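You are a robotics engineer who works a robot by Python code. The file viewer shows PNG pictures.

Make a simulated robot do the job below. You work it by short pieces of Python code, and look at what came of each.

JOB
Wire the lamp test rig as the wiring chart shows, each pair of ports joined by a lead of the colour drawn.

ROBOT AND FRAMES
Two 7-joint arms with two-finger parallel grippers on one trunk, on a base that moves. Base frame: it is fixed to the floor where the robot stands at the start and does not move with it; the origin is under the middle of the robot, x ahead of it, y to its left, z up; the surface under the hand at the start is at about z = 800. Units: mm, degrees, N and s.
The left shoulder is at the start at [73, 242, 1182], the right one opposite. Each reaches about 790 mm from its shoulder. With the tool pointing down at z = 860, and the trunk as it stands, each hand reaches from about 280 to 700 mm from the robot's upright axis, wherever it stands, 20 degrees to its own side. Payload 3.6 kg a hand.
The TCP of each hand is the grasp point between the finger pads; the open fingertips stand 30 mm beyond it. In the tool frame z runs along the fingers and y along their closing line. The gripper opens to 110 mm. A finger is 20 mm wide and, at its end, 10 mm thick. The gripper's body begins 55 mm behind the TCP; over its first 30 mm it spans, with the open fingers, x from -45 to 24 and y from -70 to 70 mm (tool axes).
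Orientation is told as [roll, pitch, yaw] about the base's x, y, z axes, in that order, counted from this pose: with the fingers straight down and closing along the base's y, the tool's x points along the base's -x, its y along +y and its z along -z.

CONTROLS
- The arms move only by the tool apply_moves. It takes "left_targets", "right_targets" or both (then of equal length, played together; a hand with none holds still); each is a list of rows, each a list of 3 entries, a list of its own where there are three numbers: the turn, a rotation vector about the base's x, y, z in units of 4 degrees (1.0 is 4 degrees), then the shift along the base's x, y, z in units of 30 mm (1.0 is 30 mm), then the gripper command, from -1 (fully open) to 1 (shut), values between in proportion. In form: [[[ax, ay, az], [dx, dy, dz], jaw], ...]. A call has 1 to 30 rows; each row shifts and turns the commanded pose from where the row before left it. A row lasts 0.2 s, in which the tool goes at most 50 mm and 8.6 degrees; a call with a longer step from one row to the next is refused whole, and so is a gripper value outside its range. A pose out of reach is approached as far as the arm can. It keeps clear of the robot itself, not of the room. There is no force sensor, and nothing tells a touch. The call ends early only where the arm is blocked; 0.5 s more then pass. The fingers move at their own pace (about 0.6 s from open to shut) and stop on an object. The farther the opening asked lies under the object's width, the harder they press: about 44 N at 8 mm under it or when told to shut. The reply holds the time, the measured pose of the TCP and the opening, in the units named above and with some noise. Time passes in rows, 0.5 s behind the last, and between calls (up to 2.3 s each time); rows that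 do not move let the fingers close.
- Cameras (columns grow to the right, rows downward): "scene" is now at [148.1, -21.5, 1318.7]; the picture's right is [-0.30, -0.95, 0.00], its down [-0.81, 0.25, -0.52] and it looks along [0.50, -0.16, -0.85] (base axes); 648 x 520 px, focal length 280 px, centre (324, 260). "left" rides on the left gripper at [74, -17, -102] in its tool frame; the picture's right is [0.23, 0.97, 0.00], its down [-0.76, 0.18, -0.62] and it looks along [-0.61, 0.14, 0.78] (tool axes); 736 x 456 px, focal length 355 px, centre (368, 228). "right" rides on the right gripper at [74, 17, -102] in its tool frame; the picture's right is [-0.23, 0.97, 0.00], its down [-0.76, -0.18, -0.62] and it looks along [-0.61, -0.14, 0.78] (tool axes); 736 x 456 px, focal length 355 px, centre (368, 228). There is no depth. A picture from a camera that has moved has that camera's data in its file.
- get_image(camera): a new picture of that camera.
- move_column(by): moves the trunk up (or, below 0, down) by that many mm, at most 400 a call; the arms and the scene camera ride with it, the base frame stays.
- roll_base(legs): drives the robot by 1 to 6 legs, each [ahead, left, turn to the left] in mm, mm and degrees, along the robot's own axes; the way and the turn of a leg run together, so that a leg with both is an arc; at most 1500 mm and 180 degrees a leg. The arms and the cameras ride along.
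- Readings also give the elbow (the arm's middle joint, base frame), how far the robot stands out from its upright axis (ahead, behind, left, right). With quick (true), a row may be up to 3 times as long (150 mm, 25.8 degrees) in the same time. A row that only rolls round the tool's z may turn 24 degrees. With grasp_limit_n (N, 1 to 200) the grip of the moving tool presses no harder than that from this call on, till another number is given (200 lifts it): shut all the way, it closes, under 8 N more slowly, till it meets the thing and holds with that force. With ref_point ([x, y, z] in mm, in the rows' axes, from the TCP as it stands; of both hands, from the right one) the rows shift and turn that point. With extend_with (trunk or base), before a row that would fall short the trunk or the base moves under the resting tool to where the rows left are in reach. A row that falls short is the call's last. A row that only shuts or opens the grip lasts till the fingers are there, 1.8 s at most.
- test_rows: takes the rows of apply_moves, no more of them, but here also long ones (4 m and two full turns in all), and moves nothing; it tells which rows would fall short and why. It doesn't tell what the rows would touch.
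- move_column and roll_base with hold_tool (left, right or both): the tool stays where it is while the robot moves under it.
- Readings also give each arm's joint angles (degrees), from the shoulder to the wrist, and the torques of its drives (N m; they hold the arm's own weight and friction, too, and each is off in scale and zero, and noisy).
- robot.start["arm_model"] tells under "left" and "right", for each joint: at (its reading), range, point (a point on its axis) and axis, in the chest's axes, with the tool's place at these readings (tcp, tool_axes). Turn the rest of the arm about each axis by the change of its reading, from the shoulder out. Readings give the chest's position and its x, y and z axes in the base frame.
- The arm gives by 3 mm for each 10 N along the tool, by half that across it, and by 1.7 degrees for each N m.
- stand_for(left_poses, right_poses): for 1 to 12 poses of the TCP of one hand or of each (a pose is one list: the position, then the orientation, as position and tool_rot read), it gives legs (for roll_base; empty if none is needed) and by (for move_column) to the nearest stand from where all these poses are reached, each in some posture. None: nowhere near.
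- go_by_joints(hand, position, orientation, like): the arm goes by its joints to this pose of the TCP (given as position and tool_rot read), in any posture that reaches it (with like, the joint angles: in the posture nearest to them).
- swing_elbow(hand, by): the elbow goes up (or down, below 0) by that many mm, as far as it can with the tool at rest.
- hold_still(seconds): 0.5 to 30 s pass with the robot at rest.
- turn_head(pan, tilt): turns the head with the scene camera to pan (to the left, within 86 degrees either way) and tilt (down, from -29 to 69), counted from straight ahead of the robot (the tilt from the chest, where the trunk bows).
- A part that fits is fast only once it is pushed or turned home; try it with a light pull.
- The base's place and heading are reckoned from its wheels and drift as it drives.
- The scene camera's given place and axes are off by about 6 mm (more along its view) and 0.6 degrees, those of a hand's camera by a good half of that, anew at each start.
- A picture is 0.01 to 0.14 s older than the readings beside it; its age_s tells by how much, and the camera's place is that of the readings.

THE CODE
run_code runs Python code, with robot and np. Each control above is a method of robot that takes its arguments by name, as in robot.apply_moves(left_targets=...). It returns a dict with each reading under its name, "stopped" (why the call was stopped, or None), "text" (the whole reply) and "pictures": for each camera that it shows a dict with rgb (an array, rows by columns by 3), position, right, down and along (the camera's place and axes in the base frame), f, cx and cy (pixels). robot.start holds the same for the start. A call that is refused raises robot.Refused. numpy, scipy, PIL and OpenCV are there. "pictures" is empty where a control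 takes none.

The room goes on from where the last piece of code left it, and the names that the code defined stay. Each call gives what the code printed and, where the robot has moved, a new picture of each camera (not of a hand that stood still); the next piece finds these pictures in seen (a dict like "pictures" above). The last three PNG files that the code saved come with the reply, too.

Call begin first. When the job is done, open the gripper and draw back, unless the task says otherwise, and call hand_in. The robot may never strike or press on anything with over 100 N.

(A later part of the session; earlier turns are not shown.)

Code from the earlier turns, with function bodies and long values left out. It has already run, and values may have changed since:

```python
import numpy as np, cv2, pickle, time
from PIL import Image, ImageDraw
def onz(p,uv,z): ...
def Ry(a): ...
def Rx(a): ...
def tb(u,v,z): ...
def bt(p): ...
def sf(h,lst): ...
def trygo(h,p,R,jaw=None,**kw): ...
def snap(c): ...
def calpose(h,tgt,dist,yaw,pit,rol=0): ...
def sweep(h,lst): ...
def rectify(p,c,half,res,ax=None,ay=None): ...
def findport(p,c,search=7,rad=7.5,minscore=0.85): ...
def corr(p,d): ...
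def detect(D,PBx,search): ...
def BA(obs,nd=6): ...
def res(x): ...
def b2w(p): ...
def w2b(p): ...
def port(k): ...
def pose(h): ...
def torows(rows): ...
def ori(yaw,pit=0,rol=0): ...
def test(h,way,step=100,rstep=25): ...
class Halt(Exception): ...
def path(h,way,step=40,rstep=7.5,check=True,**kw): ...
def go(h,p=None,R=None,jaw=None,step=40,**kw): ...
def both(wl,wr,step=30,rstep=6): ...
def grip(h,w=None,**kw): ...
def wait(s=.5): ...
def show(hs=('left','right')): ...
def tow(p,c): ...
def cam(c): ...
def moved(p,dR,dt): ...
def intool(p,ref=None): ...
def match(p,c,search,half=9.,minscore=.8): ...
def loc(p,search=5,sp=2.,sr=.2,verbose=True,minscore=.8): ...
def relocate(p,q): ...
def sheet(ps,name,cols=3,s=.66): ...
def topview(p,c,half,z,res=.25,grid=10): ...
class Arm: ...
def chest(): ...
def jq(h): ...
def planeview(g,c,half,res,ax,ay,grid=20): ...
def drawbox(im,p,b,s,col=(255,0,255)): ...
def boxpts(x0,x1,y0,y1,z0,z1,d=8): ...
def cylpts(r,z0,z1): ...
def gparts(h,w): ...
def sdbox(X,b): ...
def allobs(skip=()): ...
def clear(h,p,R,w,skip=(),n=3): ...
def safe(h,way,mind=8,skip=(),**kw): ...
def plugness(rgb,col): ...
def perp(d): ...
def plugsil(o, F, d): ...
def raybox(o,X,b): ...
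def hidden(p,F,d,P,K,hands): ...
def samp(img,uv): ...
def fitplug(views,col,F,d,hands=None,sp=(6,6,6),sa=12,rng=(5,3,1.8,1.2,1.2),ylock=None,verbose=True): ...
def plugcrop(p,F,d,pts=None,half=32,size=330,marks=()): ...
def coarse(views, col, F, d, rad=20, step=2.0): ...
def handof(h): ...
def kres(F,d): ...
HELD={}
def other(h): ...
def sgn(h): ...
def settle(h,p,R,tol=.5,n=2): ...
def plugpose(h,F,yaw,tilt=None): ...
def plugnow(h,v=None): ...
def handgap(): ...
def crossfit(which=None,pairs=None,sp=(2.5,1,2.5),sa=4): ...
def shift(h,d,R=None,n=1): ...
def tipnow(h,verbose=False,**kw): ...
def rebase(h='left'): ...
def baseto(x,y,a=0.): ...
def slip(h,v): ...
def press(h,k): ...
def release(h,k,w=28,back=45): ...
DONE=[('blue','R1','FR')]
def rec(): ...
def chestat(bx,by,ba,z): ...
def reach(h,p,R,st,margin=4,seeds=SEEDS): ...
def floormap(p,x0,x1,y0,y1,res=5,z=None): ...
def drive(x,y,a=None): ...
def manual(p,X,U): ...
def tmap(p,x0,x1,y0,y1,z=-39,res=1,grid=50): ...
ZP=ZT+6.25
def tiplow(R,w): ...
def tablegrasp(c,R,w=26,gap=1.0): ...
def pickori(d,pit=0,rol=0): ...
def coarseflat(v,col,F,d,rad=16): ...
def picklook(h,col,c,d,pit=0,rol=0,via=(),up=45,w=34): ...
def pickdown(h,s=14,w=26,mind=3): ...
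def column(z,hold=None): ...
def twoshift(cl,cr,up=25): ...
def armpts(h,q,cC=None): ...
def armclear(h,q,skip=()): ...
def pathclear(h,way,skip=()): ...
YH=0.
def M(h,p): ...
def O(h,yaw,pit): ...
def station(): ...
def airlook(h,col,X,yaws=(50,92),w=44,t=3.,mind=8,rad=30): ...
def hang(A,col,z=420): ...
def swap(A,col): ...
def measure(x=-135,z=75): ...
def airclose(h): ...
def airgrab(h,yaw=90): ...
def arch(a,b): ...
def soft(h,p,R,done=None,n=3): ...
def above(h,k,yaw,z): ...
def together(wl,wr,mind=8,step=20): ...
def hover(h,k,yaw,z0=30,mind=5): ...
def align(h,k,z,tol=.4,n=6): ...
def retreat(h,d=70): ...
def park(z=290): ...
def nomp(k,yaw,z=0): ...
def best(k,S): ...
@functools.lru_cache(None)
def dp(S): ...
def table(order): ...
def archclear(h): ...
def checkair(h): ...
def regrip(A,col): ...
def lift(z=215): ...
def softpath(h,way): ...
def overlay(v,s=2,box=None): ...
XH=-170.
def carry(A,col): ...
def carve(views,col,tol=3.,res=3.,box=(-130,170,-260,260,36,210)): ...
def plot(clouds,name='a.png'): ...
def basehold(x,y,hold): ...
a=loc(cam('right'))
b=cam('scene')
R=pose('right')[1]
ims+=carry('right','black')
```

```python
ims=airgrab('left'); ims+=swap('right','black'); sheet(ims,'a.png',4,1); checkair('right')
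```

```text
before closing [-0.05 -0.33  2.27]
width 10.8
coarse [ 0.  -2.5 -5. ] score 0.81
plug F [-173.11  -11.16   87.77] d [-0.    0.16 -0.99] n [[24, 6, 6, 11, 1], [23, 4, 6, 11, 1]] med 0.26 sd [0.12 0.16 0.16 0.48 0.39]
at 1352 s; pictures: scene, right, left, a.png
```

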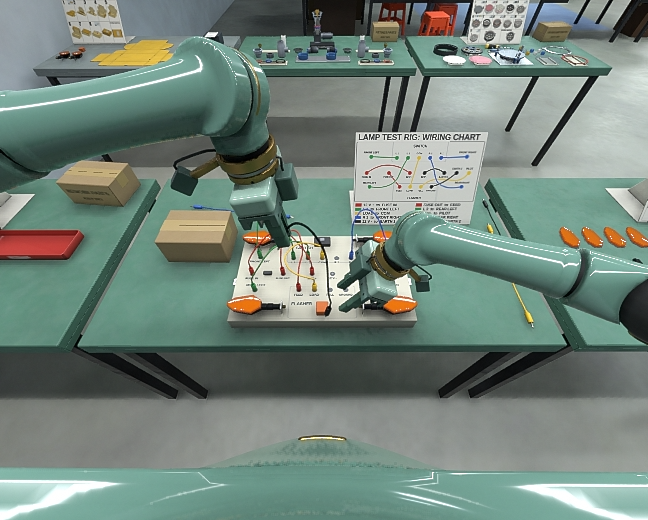

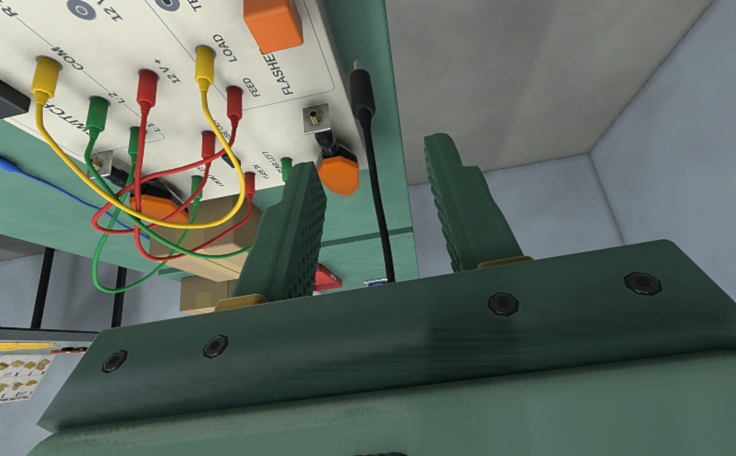

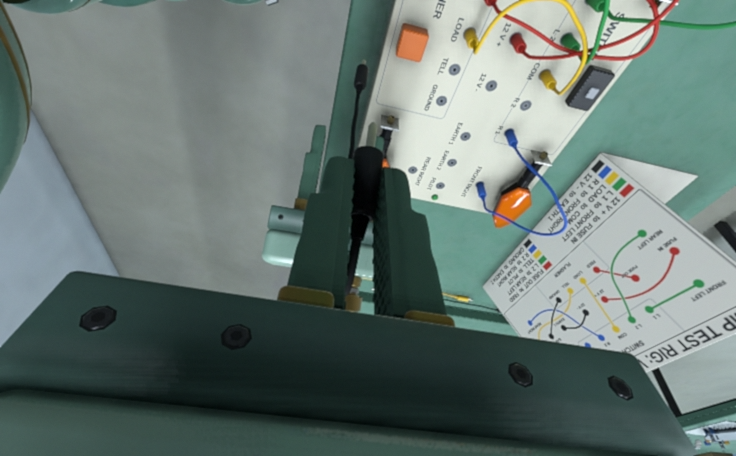

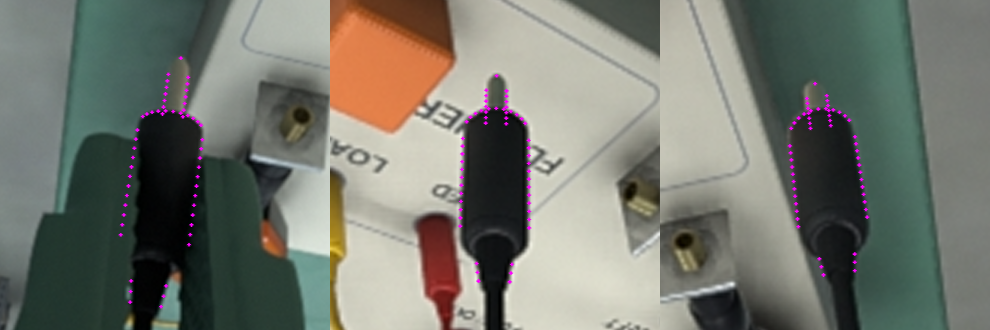

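```python
ims=airgrab('right'); ims=measure(); sheet(ims,'a.png',4,1)
```

```text
before closing [ 0.36 -0.79  0.32]
width 10.9
loc left n 11 med px 0.06 d [-0.94  2.07 -0.11 -0.1   0.   -0.07] sd [0.19 0.27 0.31]
loc right n 20 med px 0.04 d [ 0.12  1.78  1.1   0.04 -0.03 -0.1 ] sd [0.13 0.16 0.16]
plug F [ 9.8   0.29 36.64] d [0.53 0.   0.84] n [[2, 10, 2, 11, 1], [5, 12, 3, 11, 0]] med 0.17 sd [0.07 0.07 0.08 0.35 0.42]
left tip [18.45  0.33 50.34] theta 32.3
plug F [ 8.43  0.55 36.4 ] d [ 0.51 -0.    0.86] n [[1, 10, 3, 11, 1], [5, 12, 2, 11, 1]] med 0.17 sd [0.07 0.07 0.08 0.31 0.48]
right tip [16.66  0.53 50.35] theta 30.6
at 1361 s; pictures: scene, right, left, a.png
```

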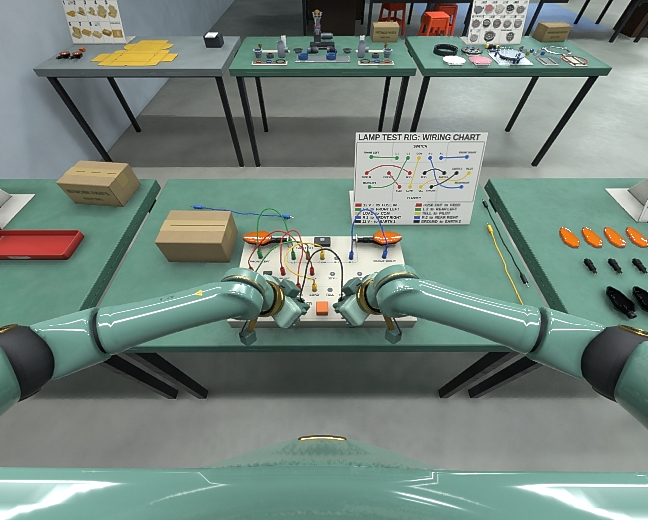

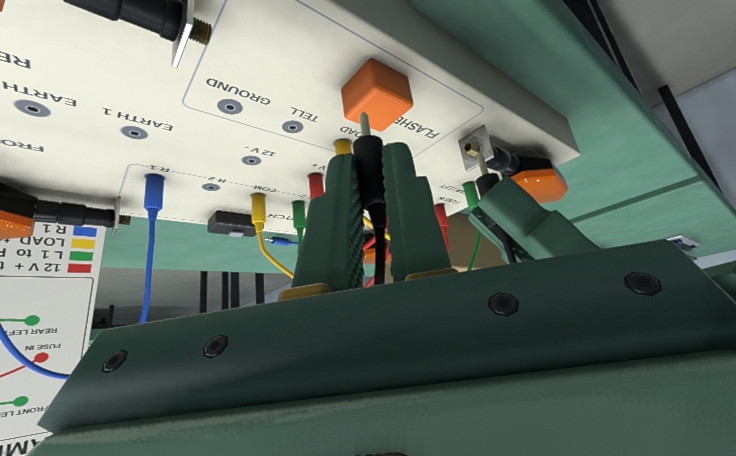

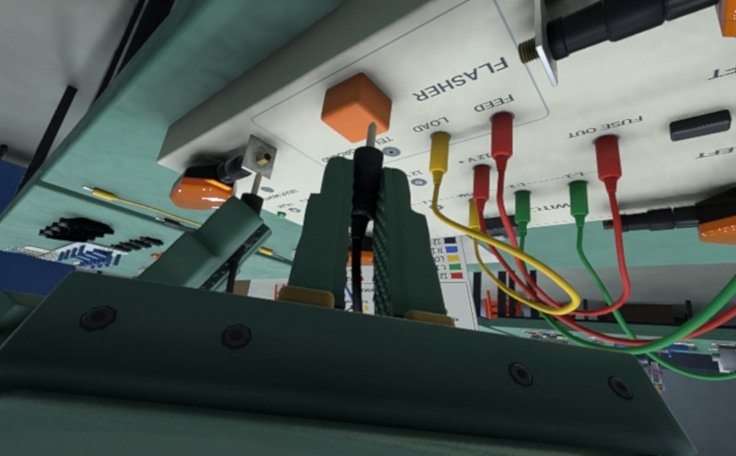

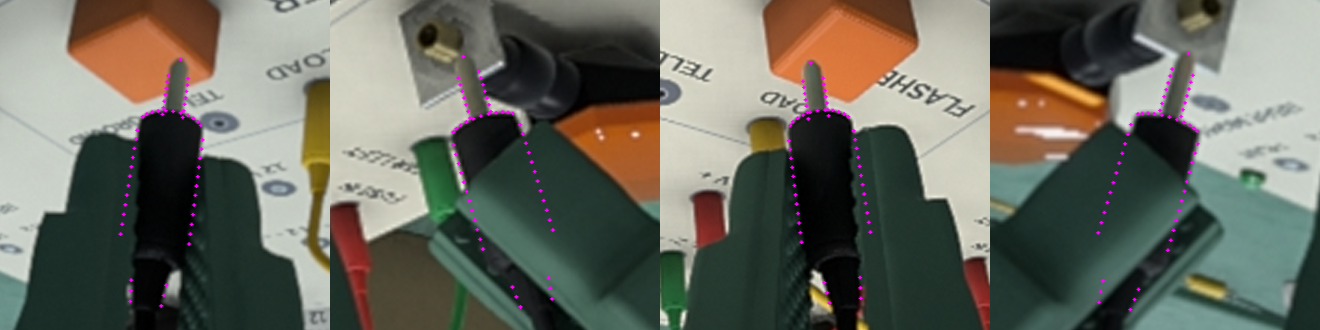

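```python
lift(130); column(1330,'both'); baseto(-530,-80); rebase('right')
YL,YR=8,50
wl=[plugpose('left',[-70,-10,115],-25)]; wr=[plugpose('right',[-5,-112,70],YR)]
together(wl,wr,step=15); print(handgap())
ims=hover('right','E1',YR); print(handgap())
ims+=press('right','E1')[-1:]; ims+=release('right','E1',w=24); retreat('right',60)
safe('right',[([-130,-290,230],O('right',60,-20))],step=25)
safe('left',[plugpose('left',[-25,-30,85],YL)],step=15)
ims+=hover('left','VM',YL); sheet(ims,'a.png',4,1)
```

```text
loc right n 26 med px 0.03 d [-3.07  0.88  0.22  0.07 -0.08 -0.13] sd [0.22 0.19 0.18]
65.42191449957349
clear at seat [(25.3, 'cam', 'lampRR'), (33.3, 'finger', 'plugR1'), (40.6, 'body', 'stemRR')] [(41, 'body', 'R1-FR'), (43, 'finger', 'R1-FR'), (58, 'wrist', 'R1-FR')]
 align E1 tries 2 err [ 0.09  0.3  -0.42] tilt [-0.02 -0.02] n 19 sd [0.06 0.04 0.04]
64.32607156614527
  cmd -3.2 tip [ 0.33  0.17 -2.88] n 20
  cmd -9.2 tip [ 0.37  0.17 -7.91] n 17
  cmd -21.5 tip [  0.37   0.19 -16.11] n 16
  cmd -23.5 tip [  0.4    0.22 -16.12] n 16
  cmd -15.1 tip [  0.32   0.15 -16.07] n 16
  cmd -20.1 tip [  0.35   0.18 -16.06] n 16
plug F [  -0.04 -110.13   -1.64] d [-0.06 -0.06 -1.  ] n [[22, 2, 6, 9, 0], [24, 1, 6, 11, 1]] med 0.14 sd [0.16 0.16 0.2  0.69 0.72]
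clear at seat [(23.6, 'finger', 'plugVP'), (24.7, 'finger', 'plugLOAD'), (28.7, 'body', 'plugLOAD')] [(0, 'body', 'COM-LOAD'), (22, 'wrist', 'COM-LOAD'), (32, 'finger', 'COM-LOAD')]
 align VM tries 2 err [-0.22  0.11  0.61] tilt [-0.15 -0.09] n 7 sd [0.07 0.08 0.07]
at 1388 s; pictures: scene, right, left, a.png
```

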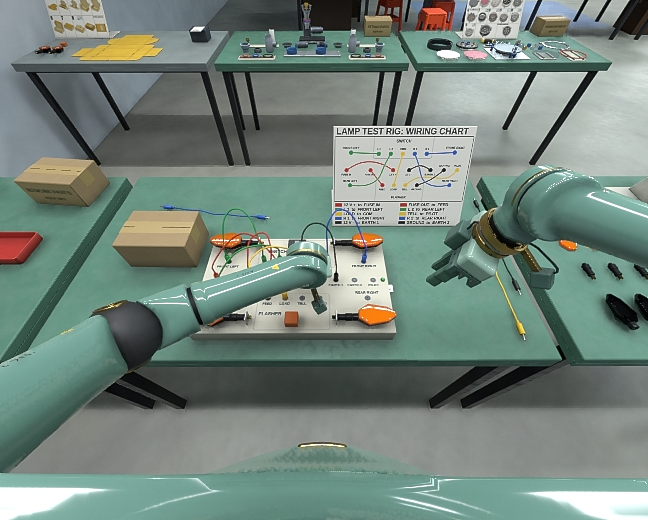

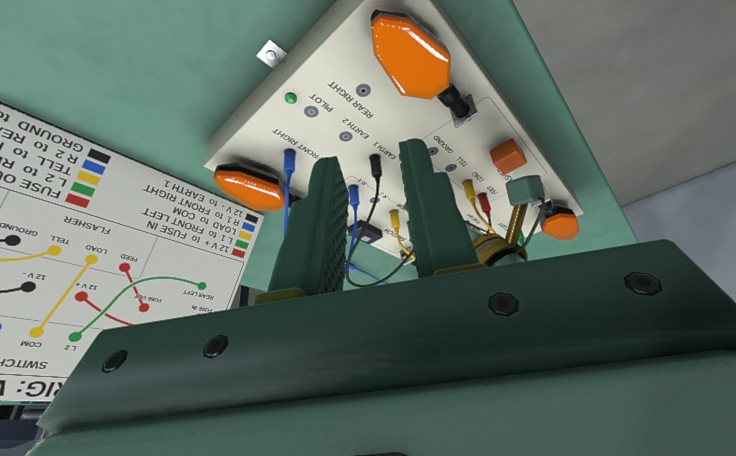

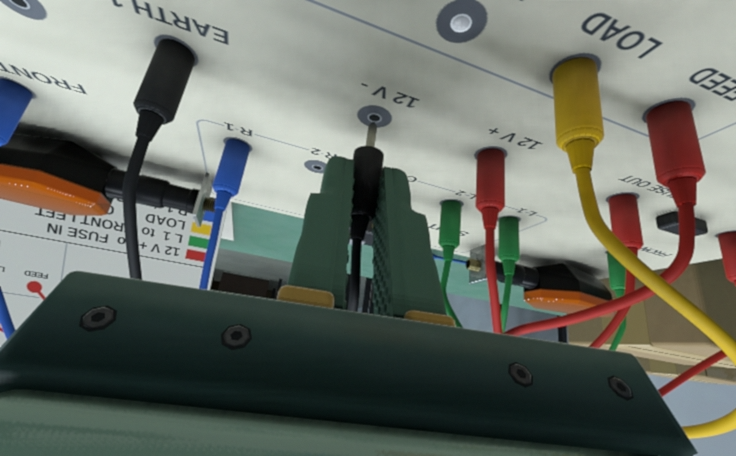

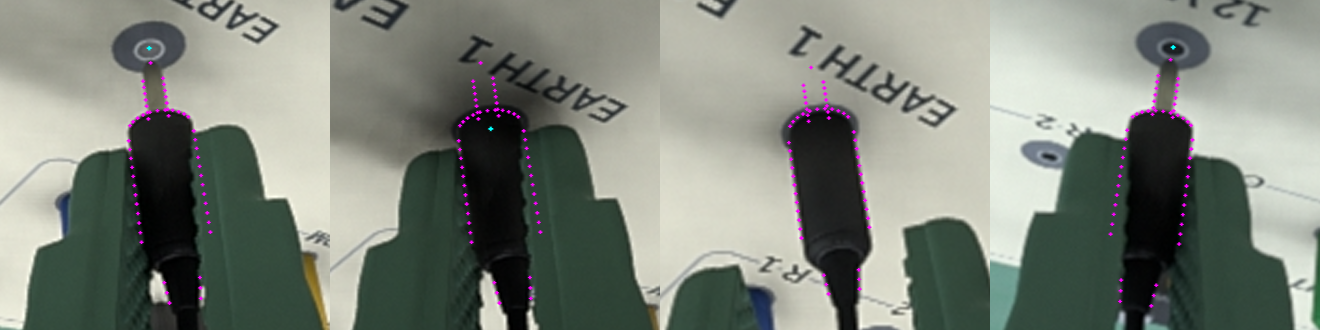

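```python
ims=press('left','VM')[-1:]; ims+=release('left','VM',w=24); retreat('left',70)
DONE.append(('black','VM','E1'))
safe('left',[([-130,20,260],ori(-30,-20)),([-180,150,310],O('left',60,-15))],step=25)
safe('right',[([-150,-310,300],O('right',40,-10))],step=25)
baseto(-490,-300); column(1280,'both'); rebase('left'); show()
s=cam('scene'); Image.fromarray(tmap(s,-220,400,-700,-200,res=1)).save('b.png'); sheet(ims,'a.png',4,1)
```

```text
cmd -3.2 tip [-0.01  0.47 -2.24] n 8
  cmd -9.2 tip [-0.24  0.1  -8.  ] n 7
  cmd -21.5 tip [ -0.16   0.04 -15.79] n 8
  cmd -23.5 tip [ -0.11   0.06 -15.8 ] n 8
  cmd -14.8 tip [ -0.2    0.05 -15.77] n 8
  cmd -19.8 tip [ -0.16   0.06 -15.78] n 8
plug F [  0.13 -29.87  -1.03] d [-0.01 -0.01 -1.  ] n [[23, 6, 6, 3, 0], [24, 6, 6, 11, 1]] med 0.27 sd [0.24 0.08 0.22 0.36 1.26]
loc left n 21 med px 0.03 d [ 4.12  3.94  0.78 -0.18 -0.05 -0.03] sd [1.1  0.93 0.64]
left [-128.5  -68.8  315.5] [ -0.  -15.  -59.7] w 23.9 q [65, 60, -40, 134, 138, -128, 55] elb [-270.  205.  367.]
right [-100.6 -529.7  299.4] [  0.  -10.3  40.2] w 23.3 q [90, 61, -74, 128, 128, -112, 63] elb [-268. -799.  429.]
t 1407.6 base [-486. -296.] -0.5 chest z 1281.3
at 1408 s; pictures: scene, right, left, b.png, a.png
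```

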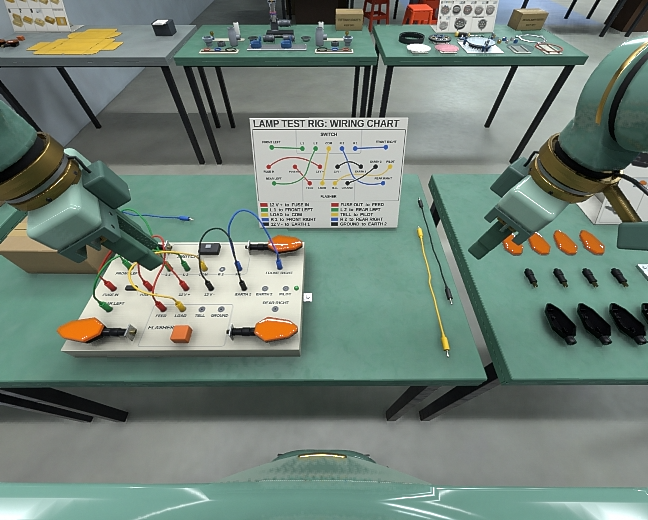

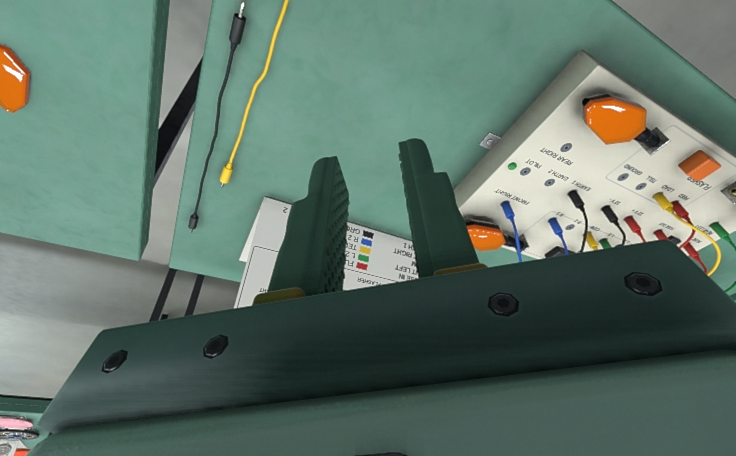

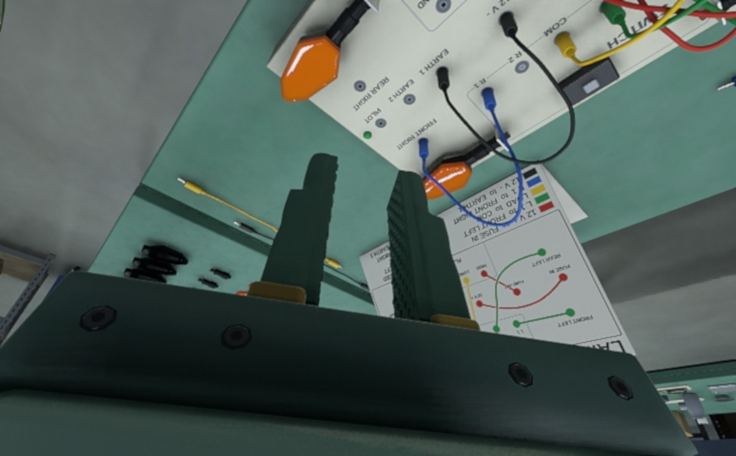

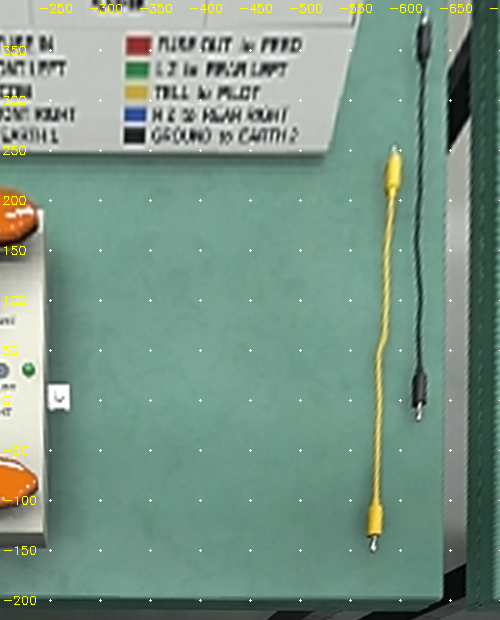

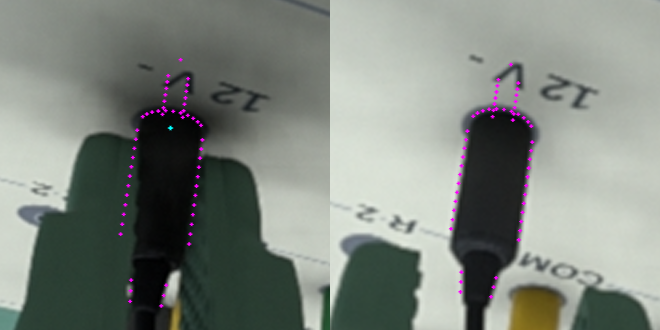

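```python
g=cam('right'); c=onz(g,(237,29),ZP); print(c)
ims=[picklook('right','black',c,(-1,0.02),via=[([c[0],c[1],200],ori(0,0))])]
sheet(ims,'a.png',4,1); show('right')
```

```text
[   8.13 -617.38  -38.75]
coarse 0.76 [2.  0.5 0. ]
plug F [  -1.07 -616.6   -38.77] d [-1.    0.01  0.04] n [[24, 12, 6, 3, 0]] med 0.13 sd [0.34 0.1  0.15 4.21 0.54]
right [   6.1 -615.9   31.3] [-0.2  0.1 -1.2] w 33.4 q [64, 46, -81, 79, 97, -86, 60] elb [-236. -747.  316.]
t 1410.9 base [-486. -296.] -0.5 chest z 1281.3
at 1411 s; pictures: scene, right, a.png
```

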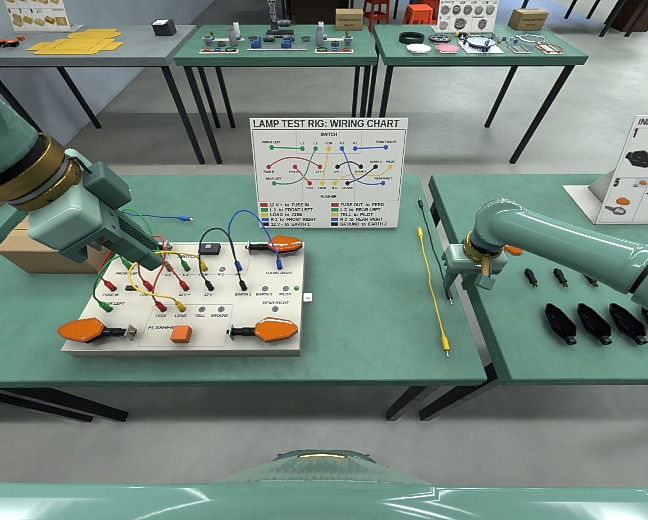

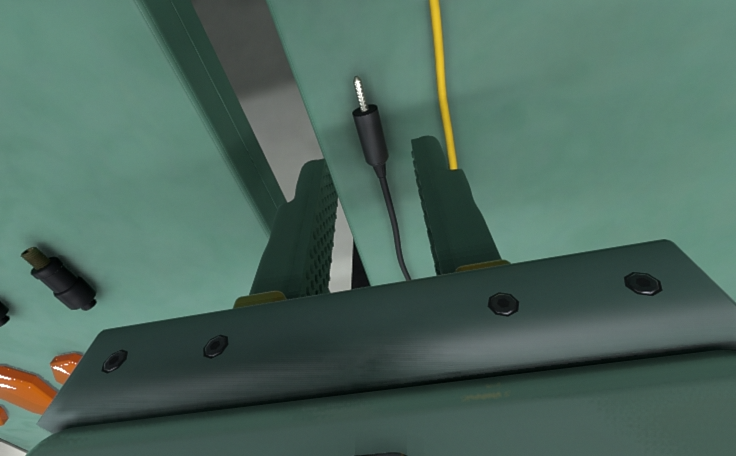

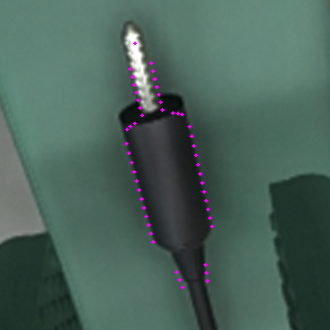

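```python
ims=[pickdown('right',s=10,w=24)]
R=pose('right')[1]
safe('right',[([12,-612,60],R,None,12),([30,-603,200],R),([45,-595,310],R)],step=18,mind=1)
ims+=carry('right','black'); sheet(ims,'a.png',4,1); checkair('left')
```

```text
[(30.1, 'finger', 'tableR'), (46.8, 'body', 'tableR')]
miss [ 0.11 -2.2   1.17]
width 10.6
loc right n 19 med px 0.03 d [-1.4  -3.36  1.17  0.08  0.19 -0.01] sd [1.2  1.04 0.97]
coarse [2.5 2.5 2.5] score 0.67
plug F [-170.18   -3.13   84.65] d [-0.   -0.02 -1.  ] n [[24, 10, 6, 11, 1], [23, 10, 3, 11, 1]] med 0.29 sd [0.09 0.16 0.14 0.58 0.35]
at 1451 s; pictures: scene, right, left, a.png
```

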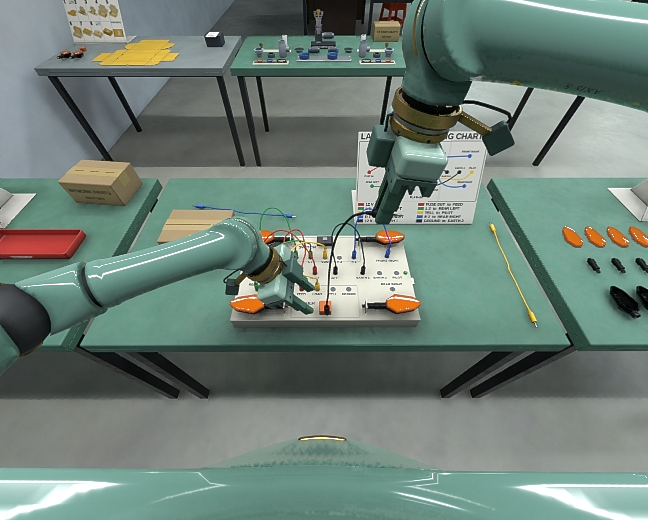

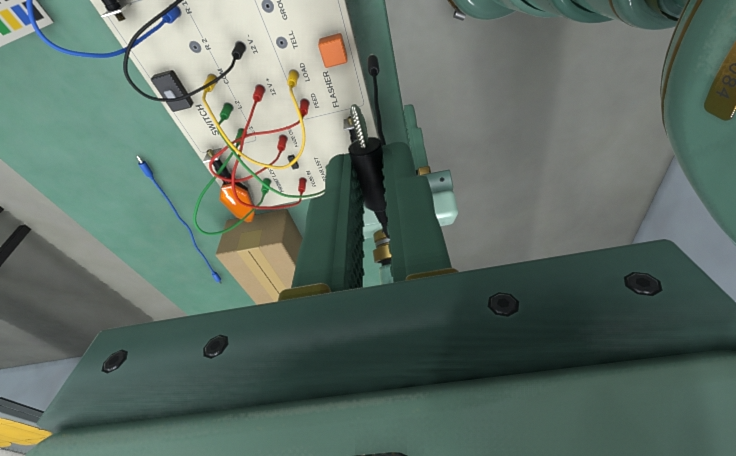

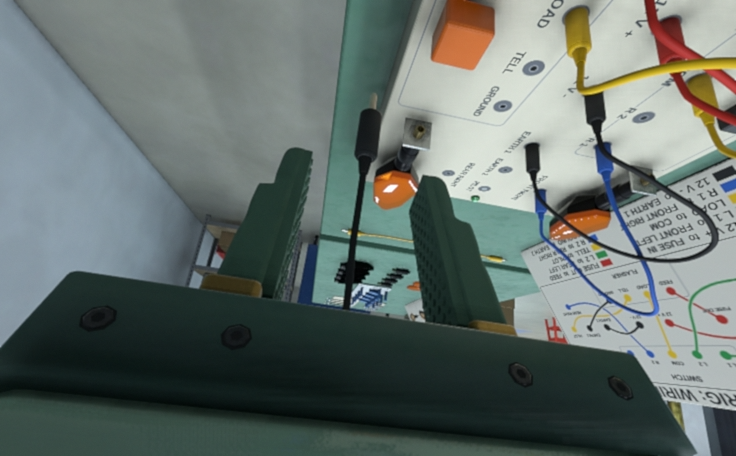

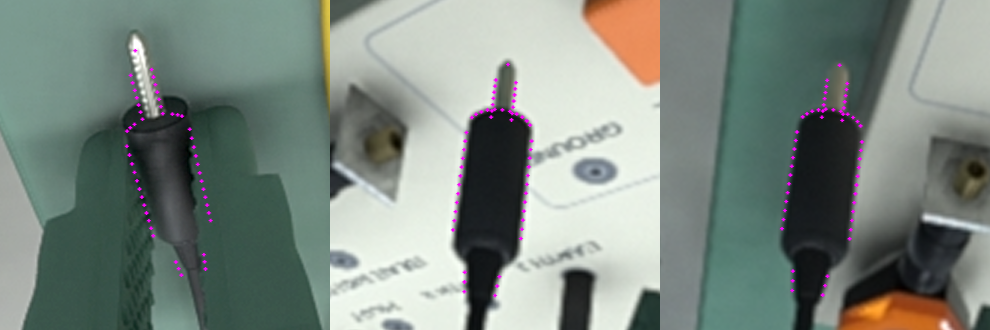

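```python
ims=regrip('right','black'); sheet(ims,'a.png',4,1)
```

```text
before closing [-1.04 -0.21  1.88]
width 10.8
coarse [  2.5  -5.  -12.5] score 0.75
plug F [-167.05  -10.13   75.84] d [ 0.17  0.22 -0.96] n [[20, 1, 0, 3, 0], [17, 1, 0, 3, 0]] med 0.25 sd [0.19 0.32 0.35 0.96 0.72]
before closing [ 0.09 -3.11  4.91]
width 11.4
loc left n 11 med px 0.03 d [-1.1   0.6  -0.76 -0.06 -0.   -0.12] sd [0.16 0.22 0.25]
loc right n 17 med px 0.03 d [-0.72  0.3   1.34  0.04 -0.01 -0.06] sd [0.14 0.18 0.17]
plug F [ 7.79  0.27 36.8 ] d [0.53 0.   0.85] n [[0, 10, 2, 11, 1], [8, 12, 4, 11, 1]] med 0.25 sd [0.08 0.09 0.08 0.34 0.36]
left tip [16.43  0.27 50.5 ] theta 32.2
plug F [ 9.55 -4.37 38.48] d [ 0.56 -0.03  0.82] n [[5, 4, 0, 6, 1], [2, 0, 3, 2, 1]] med 0.30 sd [0.17 0.1  0.22 0.84 0.75]
right tip [18.7  -4.84 51.83] theta 34.4
at 1483 s; pictures: scene, right, left, a.png
```

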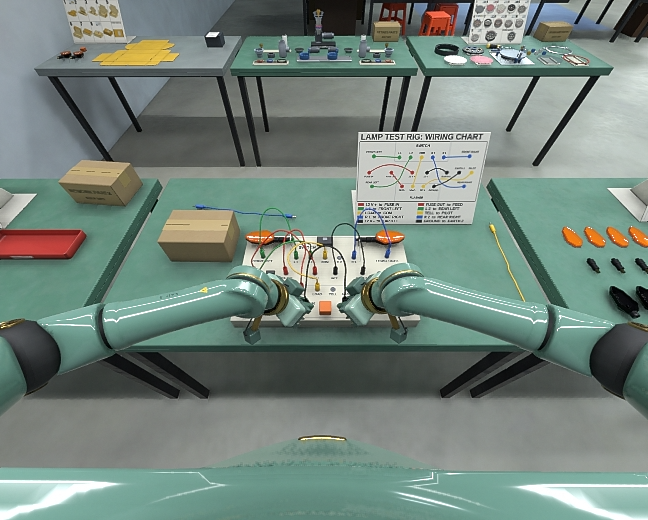

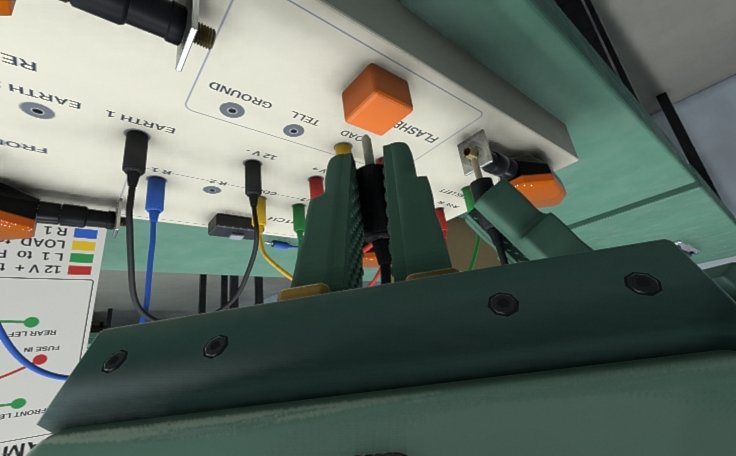

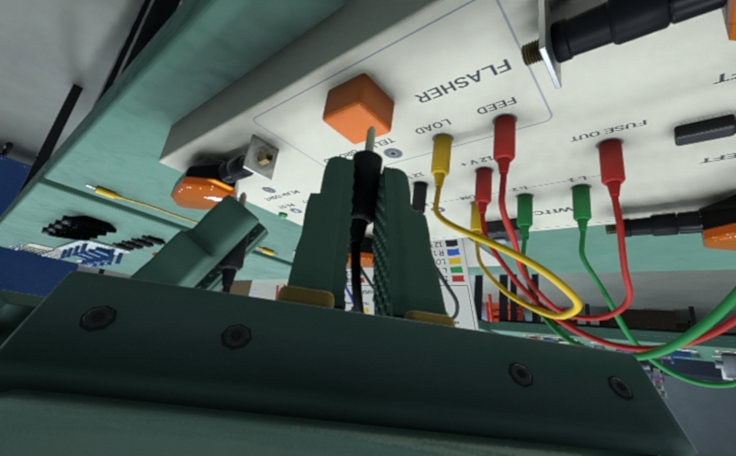

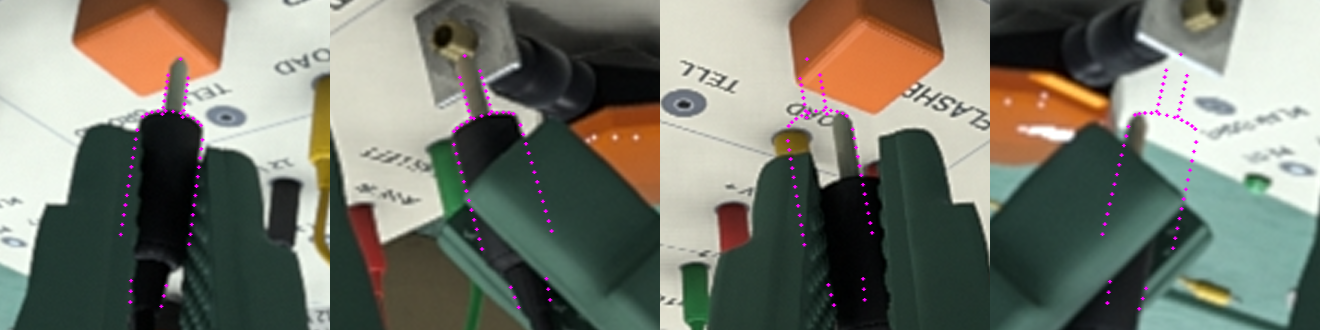

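```python
import inspect,glob,os
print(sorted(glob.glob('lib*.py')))
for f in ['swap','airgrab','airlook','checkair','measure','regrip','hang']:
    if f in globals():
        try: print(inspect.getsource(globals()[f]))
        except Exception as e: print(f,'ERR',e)
show()
```

```text
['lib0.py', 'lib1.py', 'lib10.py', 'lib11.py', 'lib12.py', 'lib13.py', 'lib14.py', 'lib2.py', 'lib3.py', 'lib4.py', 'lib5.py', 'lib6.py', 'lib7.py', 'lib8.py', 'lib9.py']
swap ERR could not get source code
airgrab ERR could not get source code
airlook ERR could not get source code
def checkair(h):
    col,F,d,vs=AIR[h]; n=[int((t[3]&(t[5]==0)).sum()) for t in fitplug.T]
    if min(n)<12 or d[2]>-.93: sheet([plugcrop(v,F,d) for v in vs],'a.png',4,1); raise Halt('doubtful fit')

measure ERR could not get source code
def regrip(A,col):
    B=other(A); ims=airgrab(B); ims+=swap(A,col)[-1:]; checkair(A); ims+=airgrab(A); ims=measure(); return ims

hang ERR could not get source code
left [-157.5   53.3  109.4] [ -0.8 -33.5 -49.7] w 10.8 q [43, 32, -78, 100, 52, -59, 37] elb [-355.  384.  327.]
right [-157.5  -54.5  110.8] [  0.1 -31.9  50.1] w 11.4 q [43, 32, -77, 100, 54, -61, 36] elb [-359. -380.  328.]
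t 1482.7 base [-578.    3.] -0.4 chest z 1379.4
at 1483 s; pictures: none, as the robot has not moved
```

```python
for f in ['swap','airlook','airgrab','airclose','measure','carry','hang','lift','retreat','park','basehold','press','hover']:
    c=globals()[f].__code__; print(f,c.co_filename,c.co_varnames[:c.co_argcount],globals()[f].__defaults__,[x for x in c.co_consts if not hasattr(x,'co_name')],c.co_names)
print(XH,YH,HELD,DONE)
ims=[cam(c)['rgb'] for c in ('scene','left','right')]
for n,i in zip('abc',ims): Image.fromarray(i).save(n+'.png')
```

```text
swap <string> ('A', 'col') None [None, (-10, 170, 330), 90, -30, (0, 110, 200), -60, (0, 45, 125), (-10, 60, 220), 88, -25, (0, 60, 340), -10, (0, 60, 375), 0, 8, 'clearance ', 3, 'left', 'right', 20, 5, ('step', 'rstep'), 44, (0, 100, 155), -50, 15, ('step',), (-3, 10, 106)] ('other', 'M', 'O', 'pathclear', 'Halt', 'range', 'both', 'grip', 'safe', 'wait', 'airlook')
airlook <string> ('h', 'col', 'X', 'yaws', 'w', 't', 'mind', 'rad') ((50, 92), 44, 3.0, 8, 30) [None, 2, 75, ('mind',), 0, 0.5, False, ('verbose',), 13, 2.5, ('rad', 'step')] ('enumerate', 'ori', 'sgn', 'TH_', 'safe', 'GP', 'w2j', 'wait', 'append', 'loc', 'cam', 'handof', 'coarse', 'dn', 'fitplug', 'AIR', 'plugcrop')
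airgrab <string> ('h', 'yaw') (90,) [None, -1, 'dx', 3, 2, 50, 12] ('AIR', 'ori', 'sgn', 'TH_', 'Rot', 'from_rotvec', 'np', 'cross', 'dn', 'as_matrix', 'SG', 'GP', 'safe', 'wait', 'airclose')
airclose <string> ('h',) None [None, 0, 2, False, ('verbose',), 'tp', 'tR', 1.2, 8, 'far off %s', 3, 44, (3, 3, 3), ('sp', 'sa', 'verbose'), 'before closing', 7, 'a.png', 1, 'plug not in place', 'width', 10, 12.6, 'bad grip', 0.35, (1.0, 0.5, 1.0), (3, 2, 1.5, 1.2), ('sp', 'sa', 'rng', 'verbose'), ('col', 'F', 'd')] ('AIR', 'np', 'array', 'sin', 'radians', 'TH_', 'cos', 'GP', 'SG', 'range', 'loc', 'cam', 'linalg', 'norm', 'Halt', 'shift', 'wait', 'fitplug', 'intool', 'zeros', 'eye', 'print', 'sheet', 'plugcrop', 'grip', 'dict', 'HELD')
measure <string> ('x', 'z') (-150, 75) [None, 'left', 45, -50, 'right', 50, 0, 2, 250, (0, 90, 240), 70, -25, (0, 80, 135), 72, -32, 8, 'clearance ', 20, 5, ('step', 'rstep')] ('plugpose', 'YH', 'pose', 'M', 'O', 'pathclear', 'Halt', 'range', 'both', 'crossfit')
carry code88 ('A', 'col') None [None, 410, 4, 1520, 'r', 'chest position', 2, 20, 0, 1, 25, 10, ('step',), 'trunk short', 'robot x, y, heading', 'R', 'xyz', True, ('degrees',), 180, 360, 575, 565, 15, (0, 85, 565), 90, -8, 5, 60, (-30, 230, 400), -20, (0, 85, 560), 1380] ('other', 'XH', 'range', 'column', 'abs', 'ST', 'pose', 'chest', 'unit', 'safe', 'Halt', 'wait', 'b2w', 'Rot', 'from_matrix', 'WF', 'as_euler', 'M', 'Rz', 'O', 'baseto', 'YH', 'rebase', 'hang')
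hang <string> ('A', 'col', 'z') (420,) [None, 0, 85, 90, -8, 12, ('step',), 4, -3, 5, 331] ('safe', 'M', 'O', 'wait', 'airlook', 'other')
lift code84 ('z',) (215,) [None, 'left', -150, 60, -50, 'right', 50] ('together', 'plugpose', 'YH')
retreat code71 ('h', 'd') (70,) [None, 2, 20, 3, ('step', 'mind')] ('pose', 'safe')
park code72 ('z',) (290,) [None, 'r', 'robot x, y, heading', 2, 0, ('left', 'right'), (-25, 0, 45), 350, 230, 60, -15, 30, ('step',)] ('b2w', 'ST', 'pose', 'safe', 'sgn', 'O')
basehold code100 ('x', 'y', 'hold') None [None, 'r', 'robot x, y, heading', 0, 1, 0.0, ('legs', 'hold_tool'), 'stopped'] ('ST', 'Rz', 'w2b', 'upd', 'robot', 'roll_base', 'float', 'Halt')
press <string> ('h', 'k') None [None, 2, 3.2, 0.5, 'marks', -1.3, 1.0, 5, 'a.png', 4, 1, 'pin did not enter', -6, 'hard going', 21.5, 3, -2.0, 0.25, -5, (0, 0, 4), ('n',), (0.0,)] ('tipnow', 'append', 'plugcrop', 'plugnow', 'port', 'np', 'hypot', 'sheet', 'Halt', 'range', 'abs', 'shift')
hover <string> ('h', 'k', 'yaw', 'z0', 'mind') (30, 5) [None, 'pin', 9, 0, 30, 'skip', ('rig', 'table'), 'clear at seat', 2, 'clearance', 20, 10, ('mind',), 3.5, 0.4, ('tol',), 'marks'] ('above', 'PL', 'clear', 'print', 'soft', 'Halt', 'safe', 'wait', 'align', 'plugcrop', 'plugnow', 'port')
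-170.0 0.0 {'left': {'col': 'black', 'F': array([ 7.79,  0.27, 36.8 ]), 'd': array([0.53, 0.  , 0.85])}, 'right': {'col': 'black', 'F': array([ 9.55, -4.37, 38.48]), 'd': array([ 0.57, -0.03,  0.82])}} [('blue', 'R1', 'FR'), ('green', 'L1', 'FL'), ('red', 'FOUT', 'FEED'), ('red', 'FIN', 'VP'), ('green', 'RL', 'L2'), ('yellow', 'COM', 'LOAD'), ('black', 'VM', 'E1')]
at 1483 s; pictures: a.png, b.png, c.png
```

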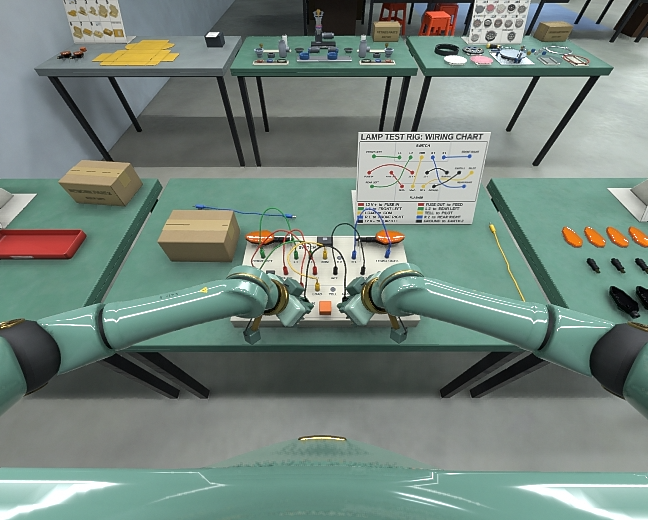

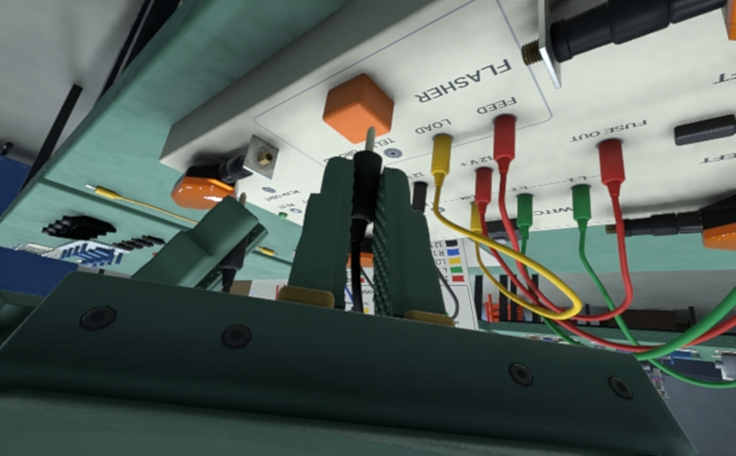

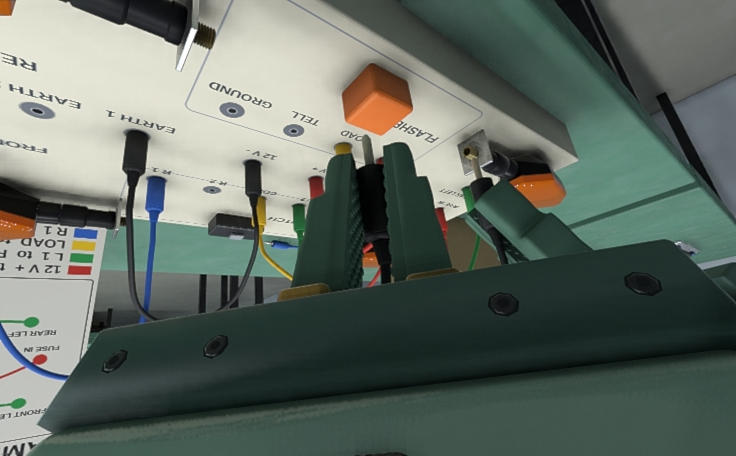

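```python
wl=[(M('left',(-10,60,220)),O('left',80,-25)),(M('left',(0,60,340)),O('left',90,-10)),(M('left',(0,60,375)),O('left',90,-10))]
wr=[(M('right',(0,80,135)),O('right',72,-32)),(M('right',(0,60,130)),O('right',90,-50)),(M('right',(0,45,125)),O('right',90,-60))]
together(wl,wr)
grip('right',44); safe('right',[(M('right',(0,100,155)),O('right',90,-50))],step=15); wait(3)
del HELD['right']
ims=airlook('right','black',M('right',(-3,10,100)))
sheet(ims,'a.png',2,1); show()
```

```text
coarse [ 0.  15.  -2.5] score 0.80
plug F [-173.99    6.25   88.87] d [-0.01  0.21 -0.98] n [[24, 6, 6, 11, 1], [24, 6, 6, 11, 0]] med 0.16 sd [0.11 0.17 0.15 0.53 0.36]
left [-171.4   59.8  376.8] [ -0.1 -10.2 -89.9] w 10.8 q [92, 29, -85, 107, 126, -103, 21] elb [-257.  371.  536.]
right [-173.   -60.2  181.3] [  0.1 -32.1  91.7] w 43.9 q [59, 37, -82, 100, 99, -65, -18] elb [-320. -403.  395.]
t 1500.5 base [-578.    3.] -0.4 chest z 1378.9
at 1501 s; pictures: scene, right, left, a.png
```

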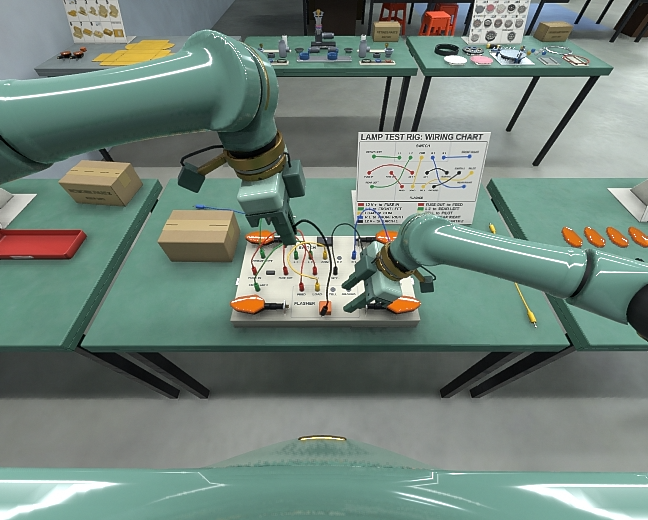

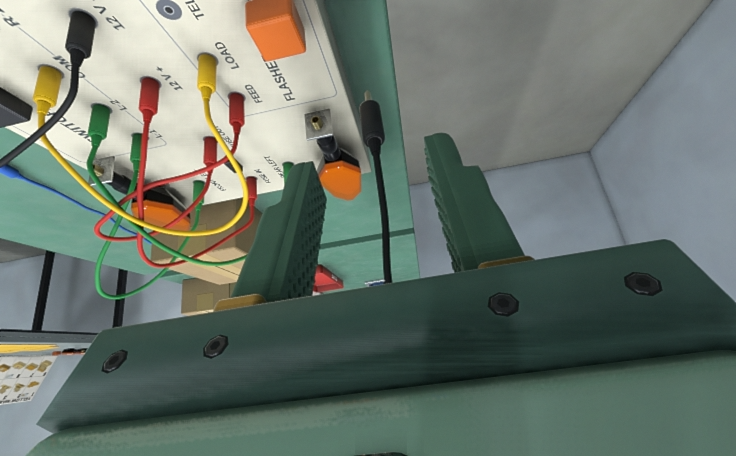

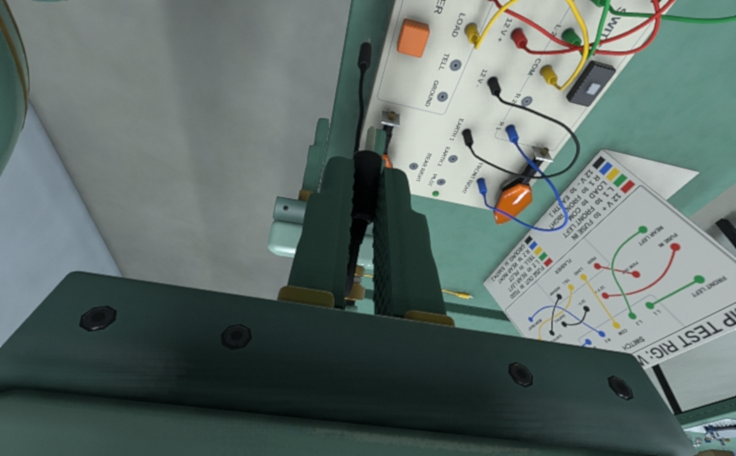

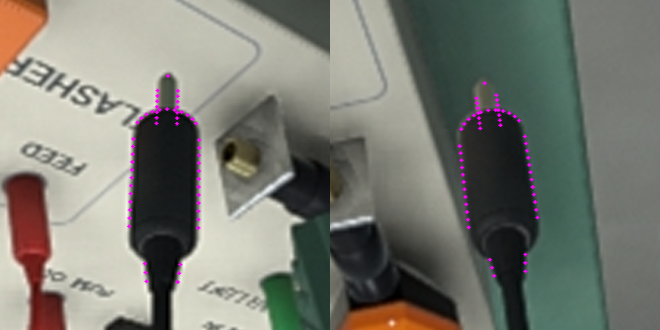

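```python
ims=airgrab('right'); ims=measure(); sheet(ims,'a.png',4,1); print(HELD); show()
```

```text
before closing [0.21 0.45 0.14]
width 10.6
loc left n 11 med px 0.03 d [-0.92  0.27  0.66 -0.19 -0.02 -0.2 ] sd [0.18 0.26 0.29]
loc right n 17 med px 0.03 d [-1.16  0.52  1.69  0.1   0.08 -0.16] sd [0.14 0.17 0.17]
plug F [ 7.78  0.24 36.83] d [0.53 0.   0.84] n [[0, 10, 3, 11, 1], [8, 12, 4, 11, 1]] med 0.16 sd [0.07 0.09 0.08 0.3  0.33]
left tip [16.44  0.26 50.53] theta 32.3
plug F [ 8.39  0.62 36.12] d [0.52 0.   0.85] n [[0, 10, 3, 11, 1], [5, 12, 3, 11, 1]] med 0.17 sd [0.07 0.08 0.08 0.31 0.49]
right tip [16.8   0.69 49.97] theta 31.3
{'left': {'col': 'black', 'F': array([ 7.78,  0.24, 36.83]), 'd': array([0.53, 0.  , 0.85])}, 'right': {'col': 'black', 'F': array([ 8.39,  0.62, 36.12]), 'd': array([0.52, 0.  , 0.85])}}
left [-159.2   56.   109.3] [ -0.3 -32.2 -49.8] w 10.8 q [46, 32, -82, 100, 52, -59, 40] elb [-349.  391.  338.]
right [-157.6  -53.5  111. ] [ -0.6 -33.4  50.5] w 10.6 q [42, 33, -77, 101, 52, -59, 36] elb [-363. -381.  325.]
t 1509.2 base [-578.    3.] -0.4 chest z 1378.5
at 1509 s; pictures: scene, right, left, a.png
```

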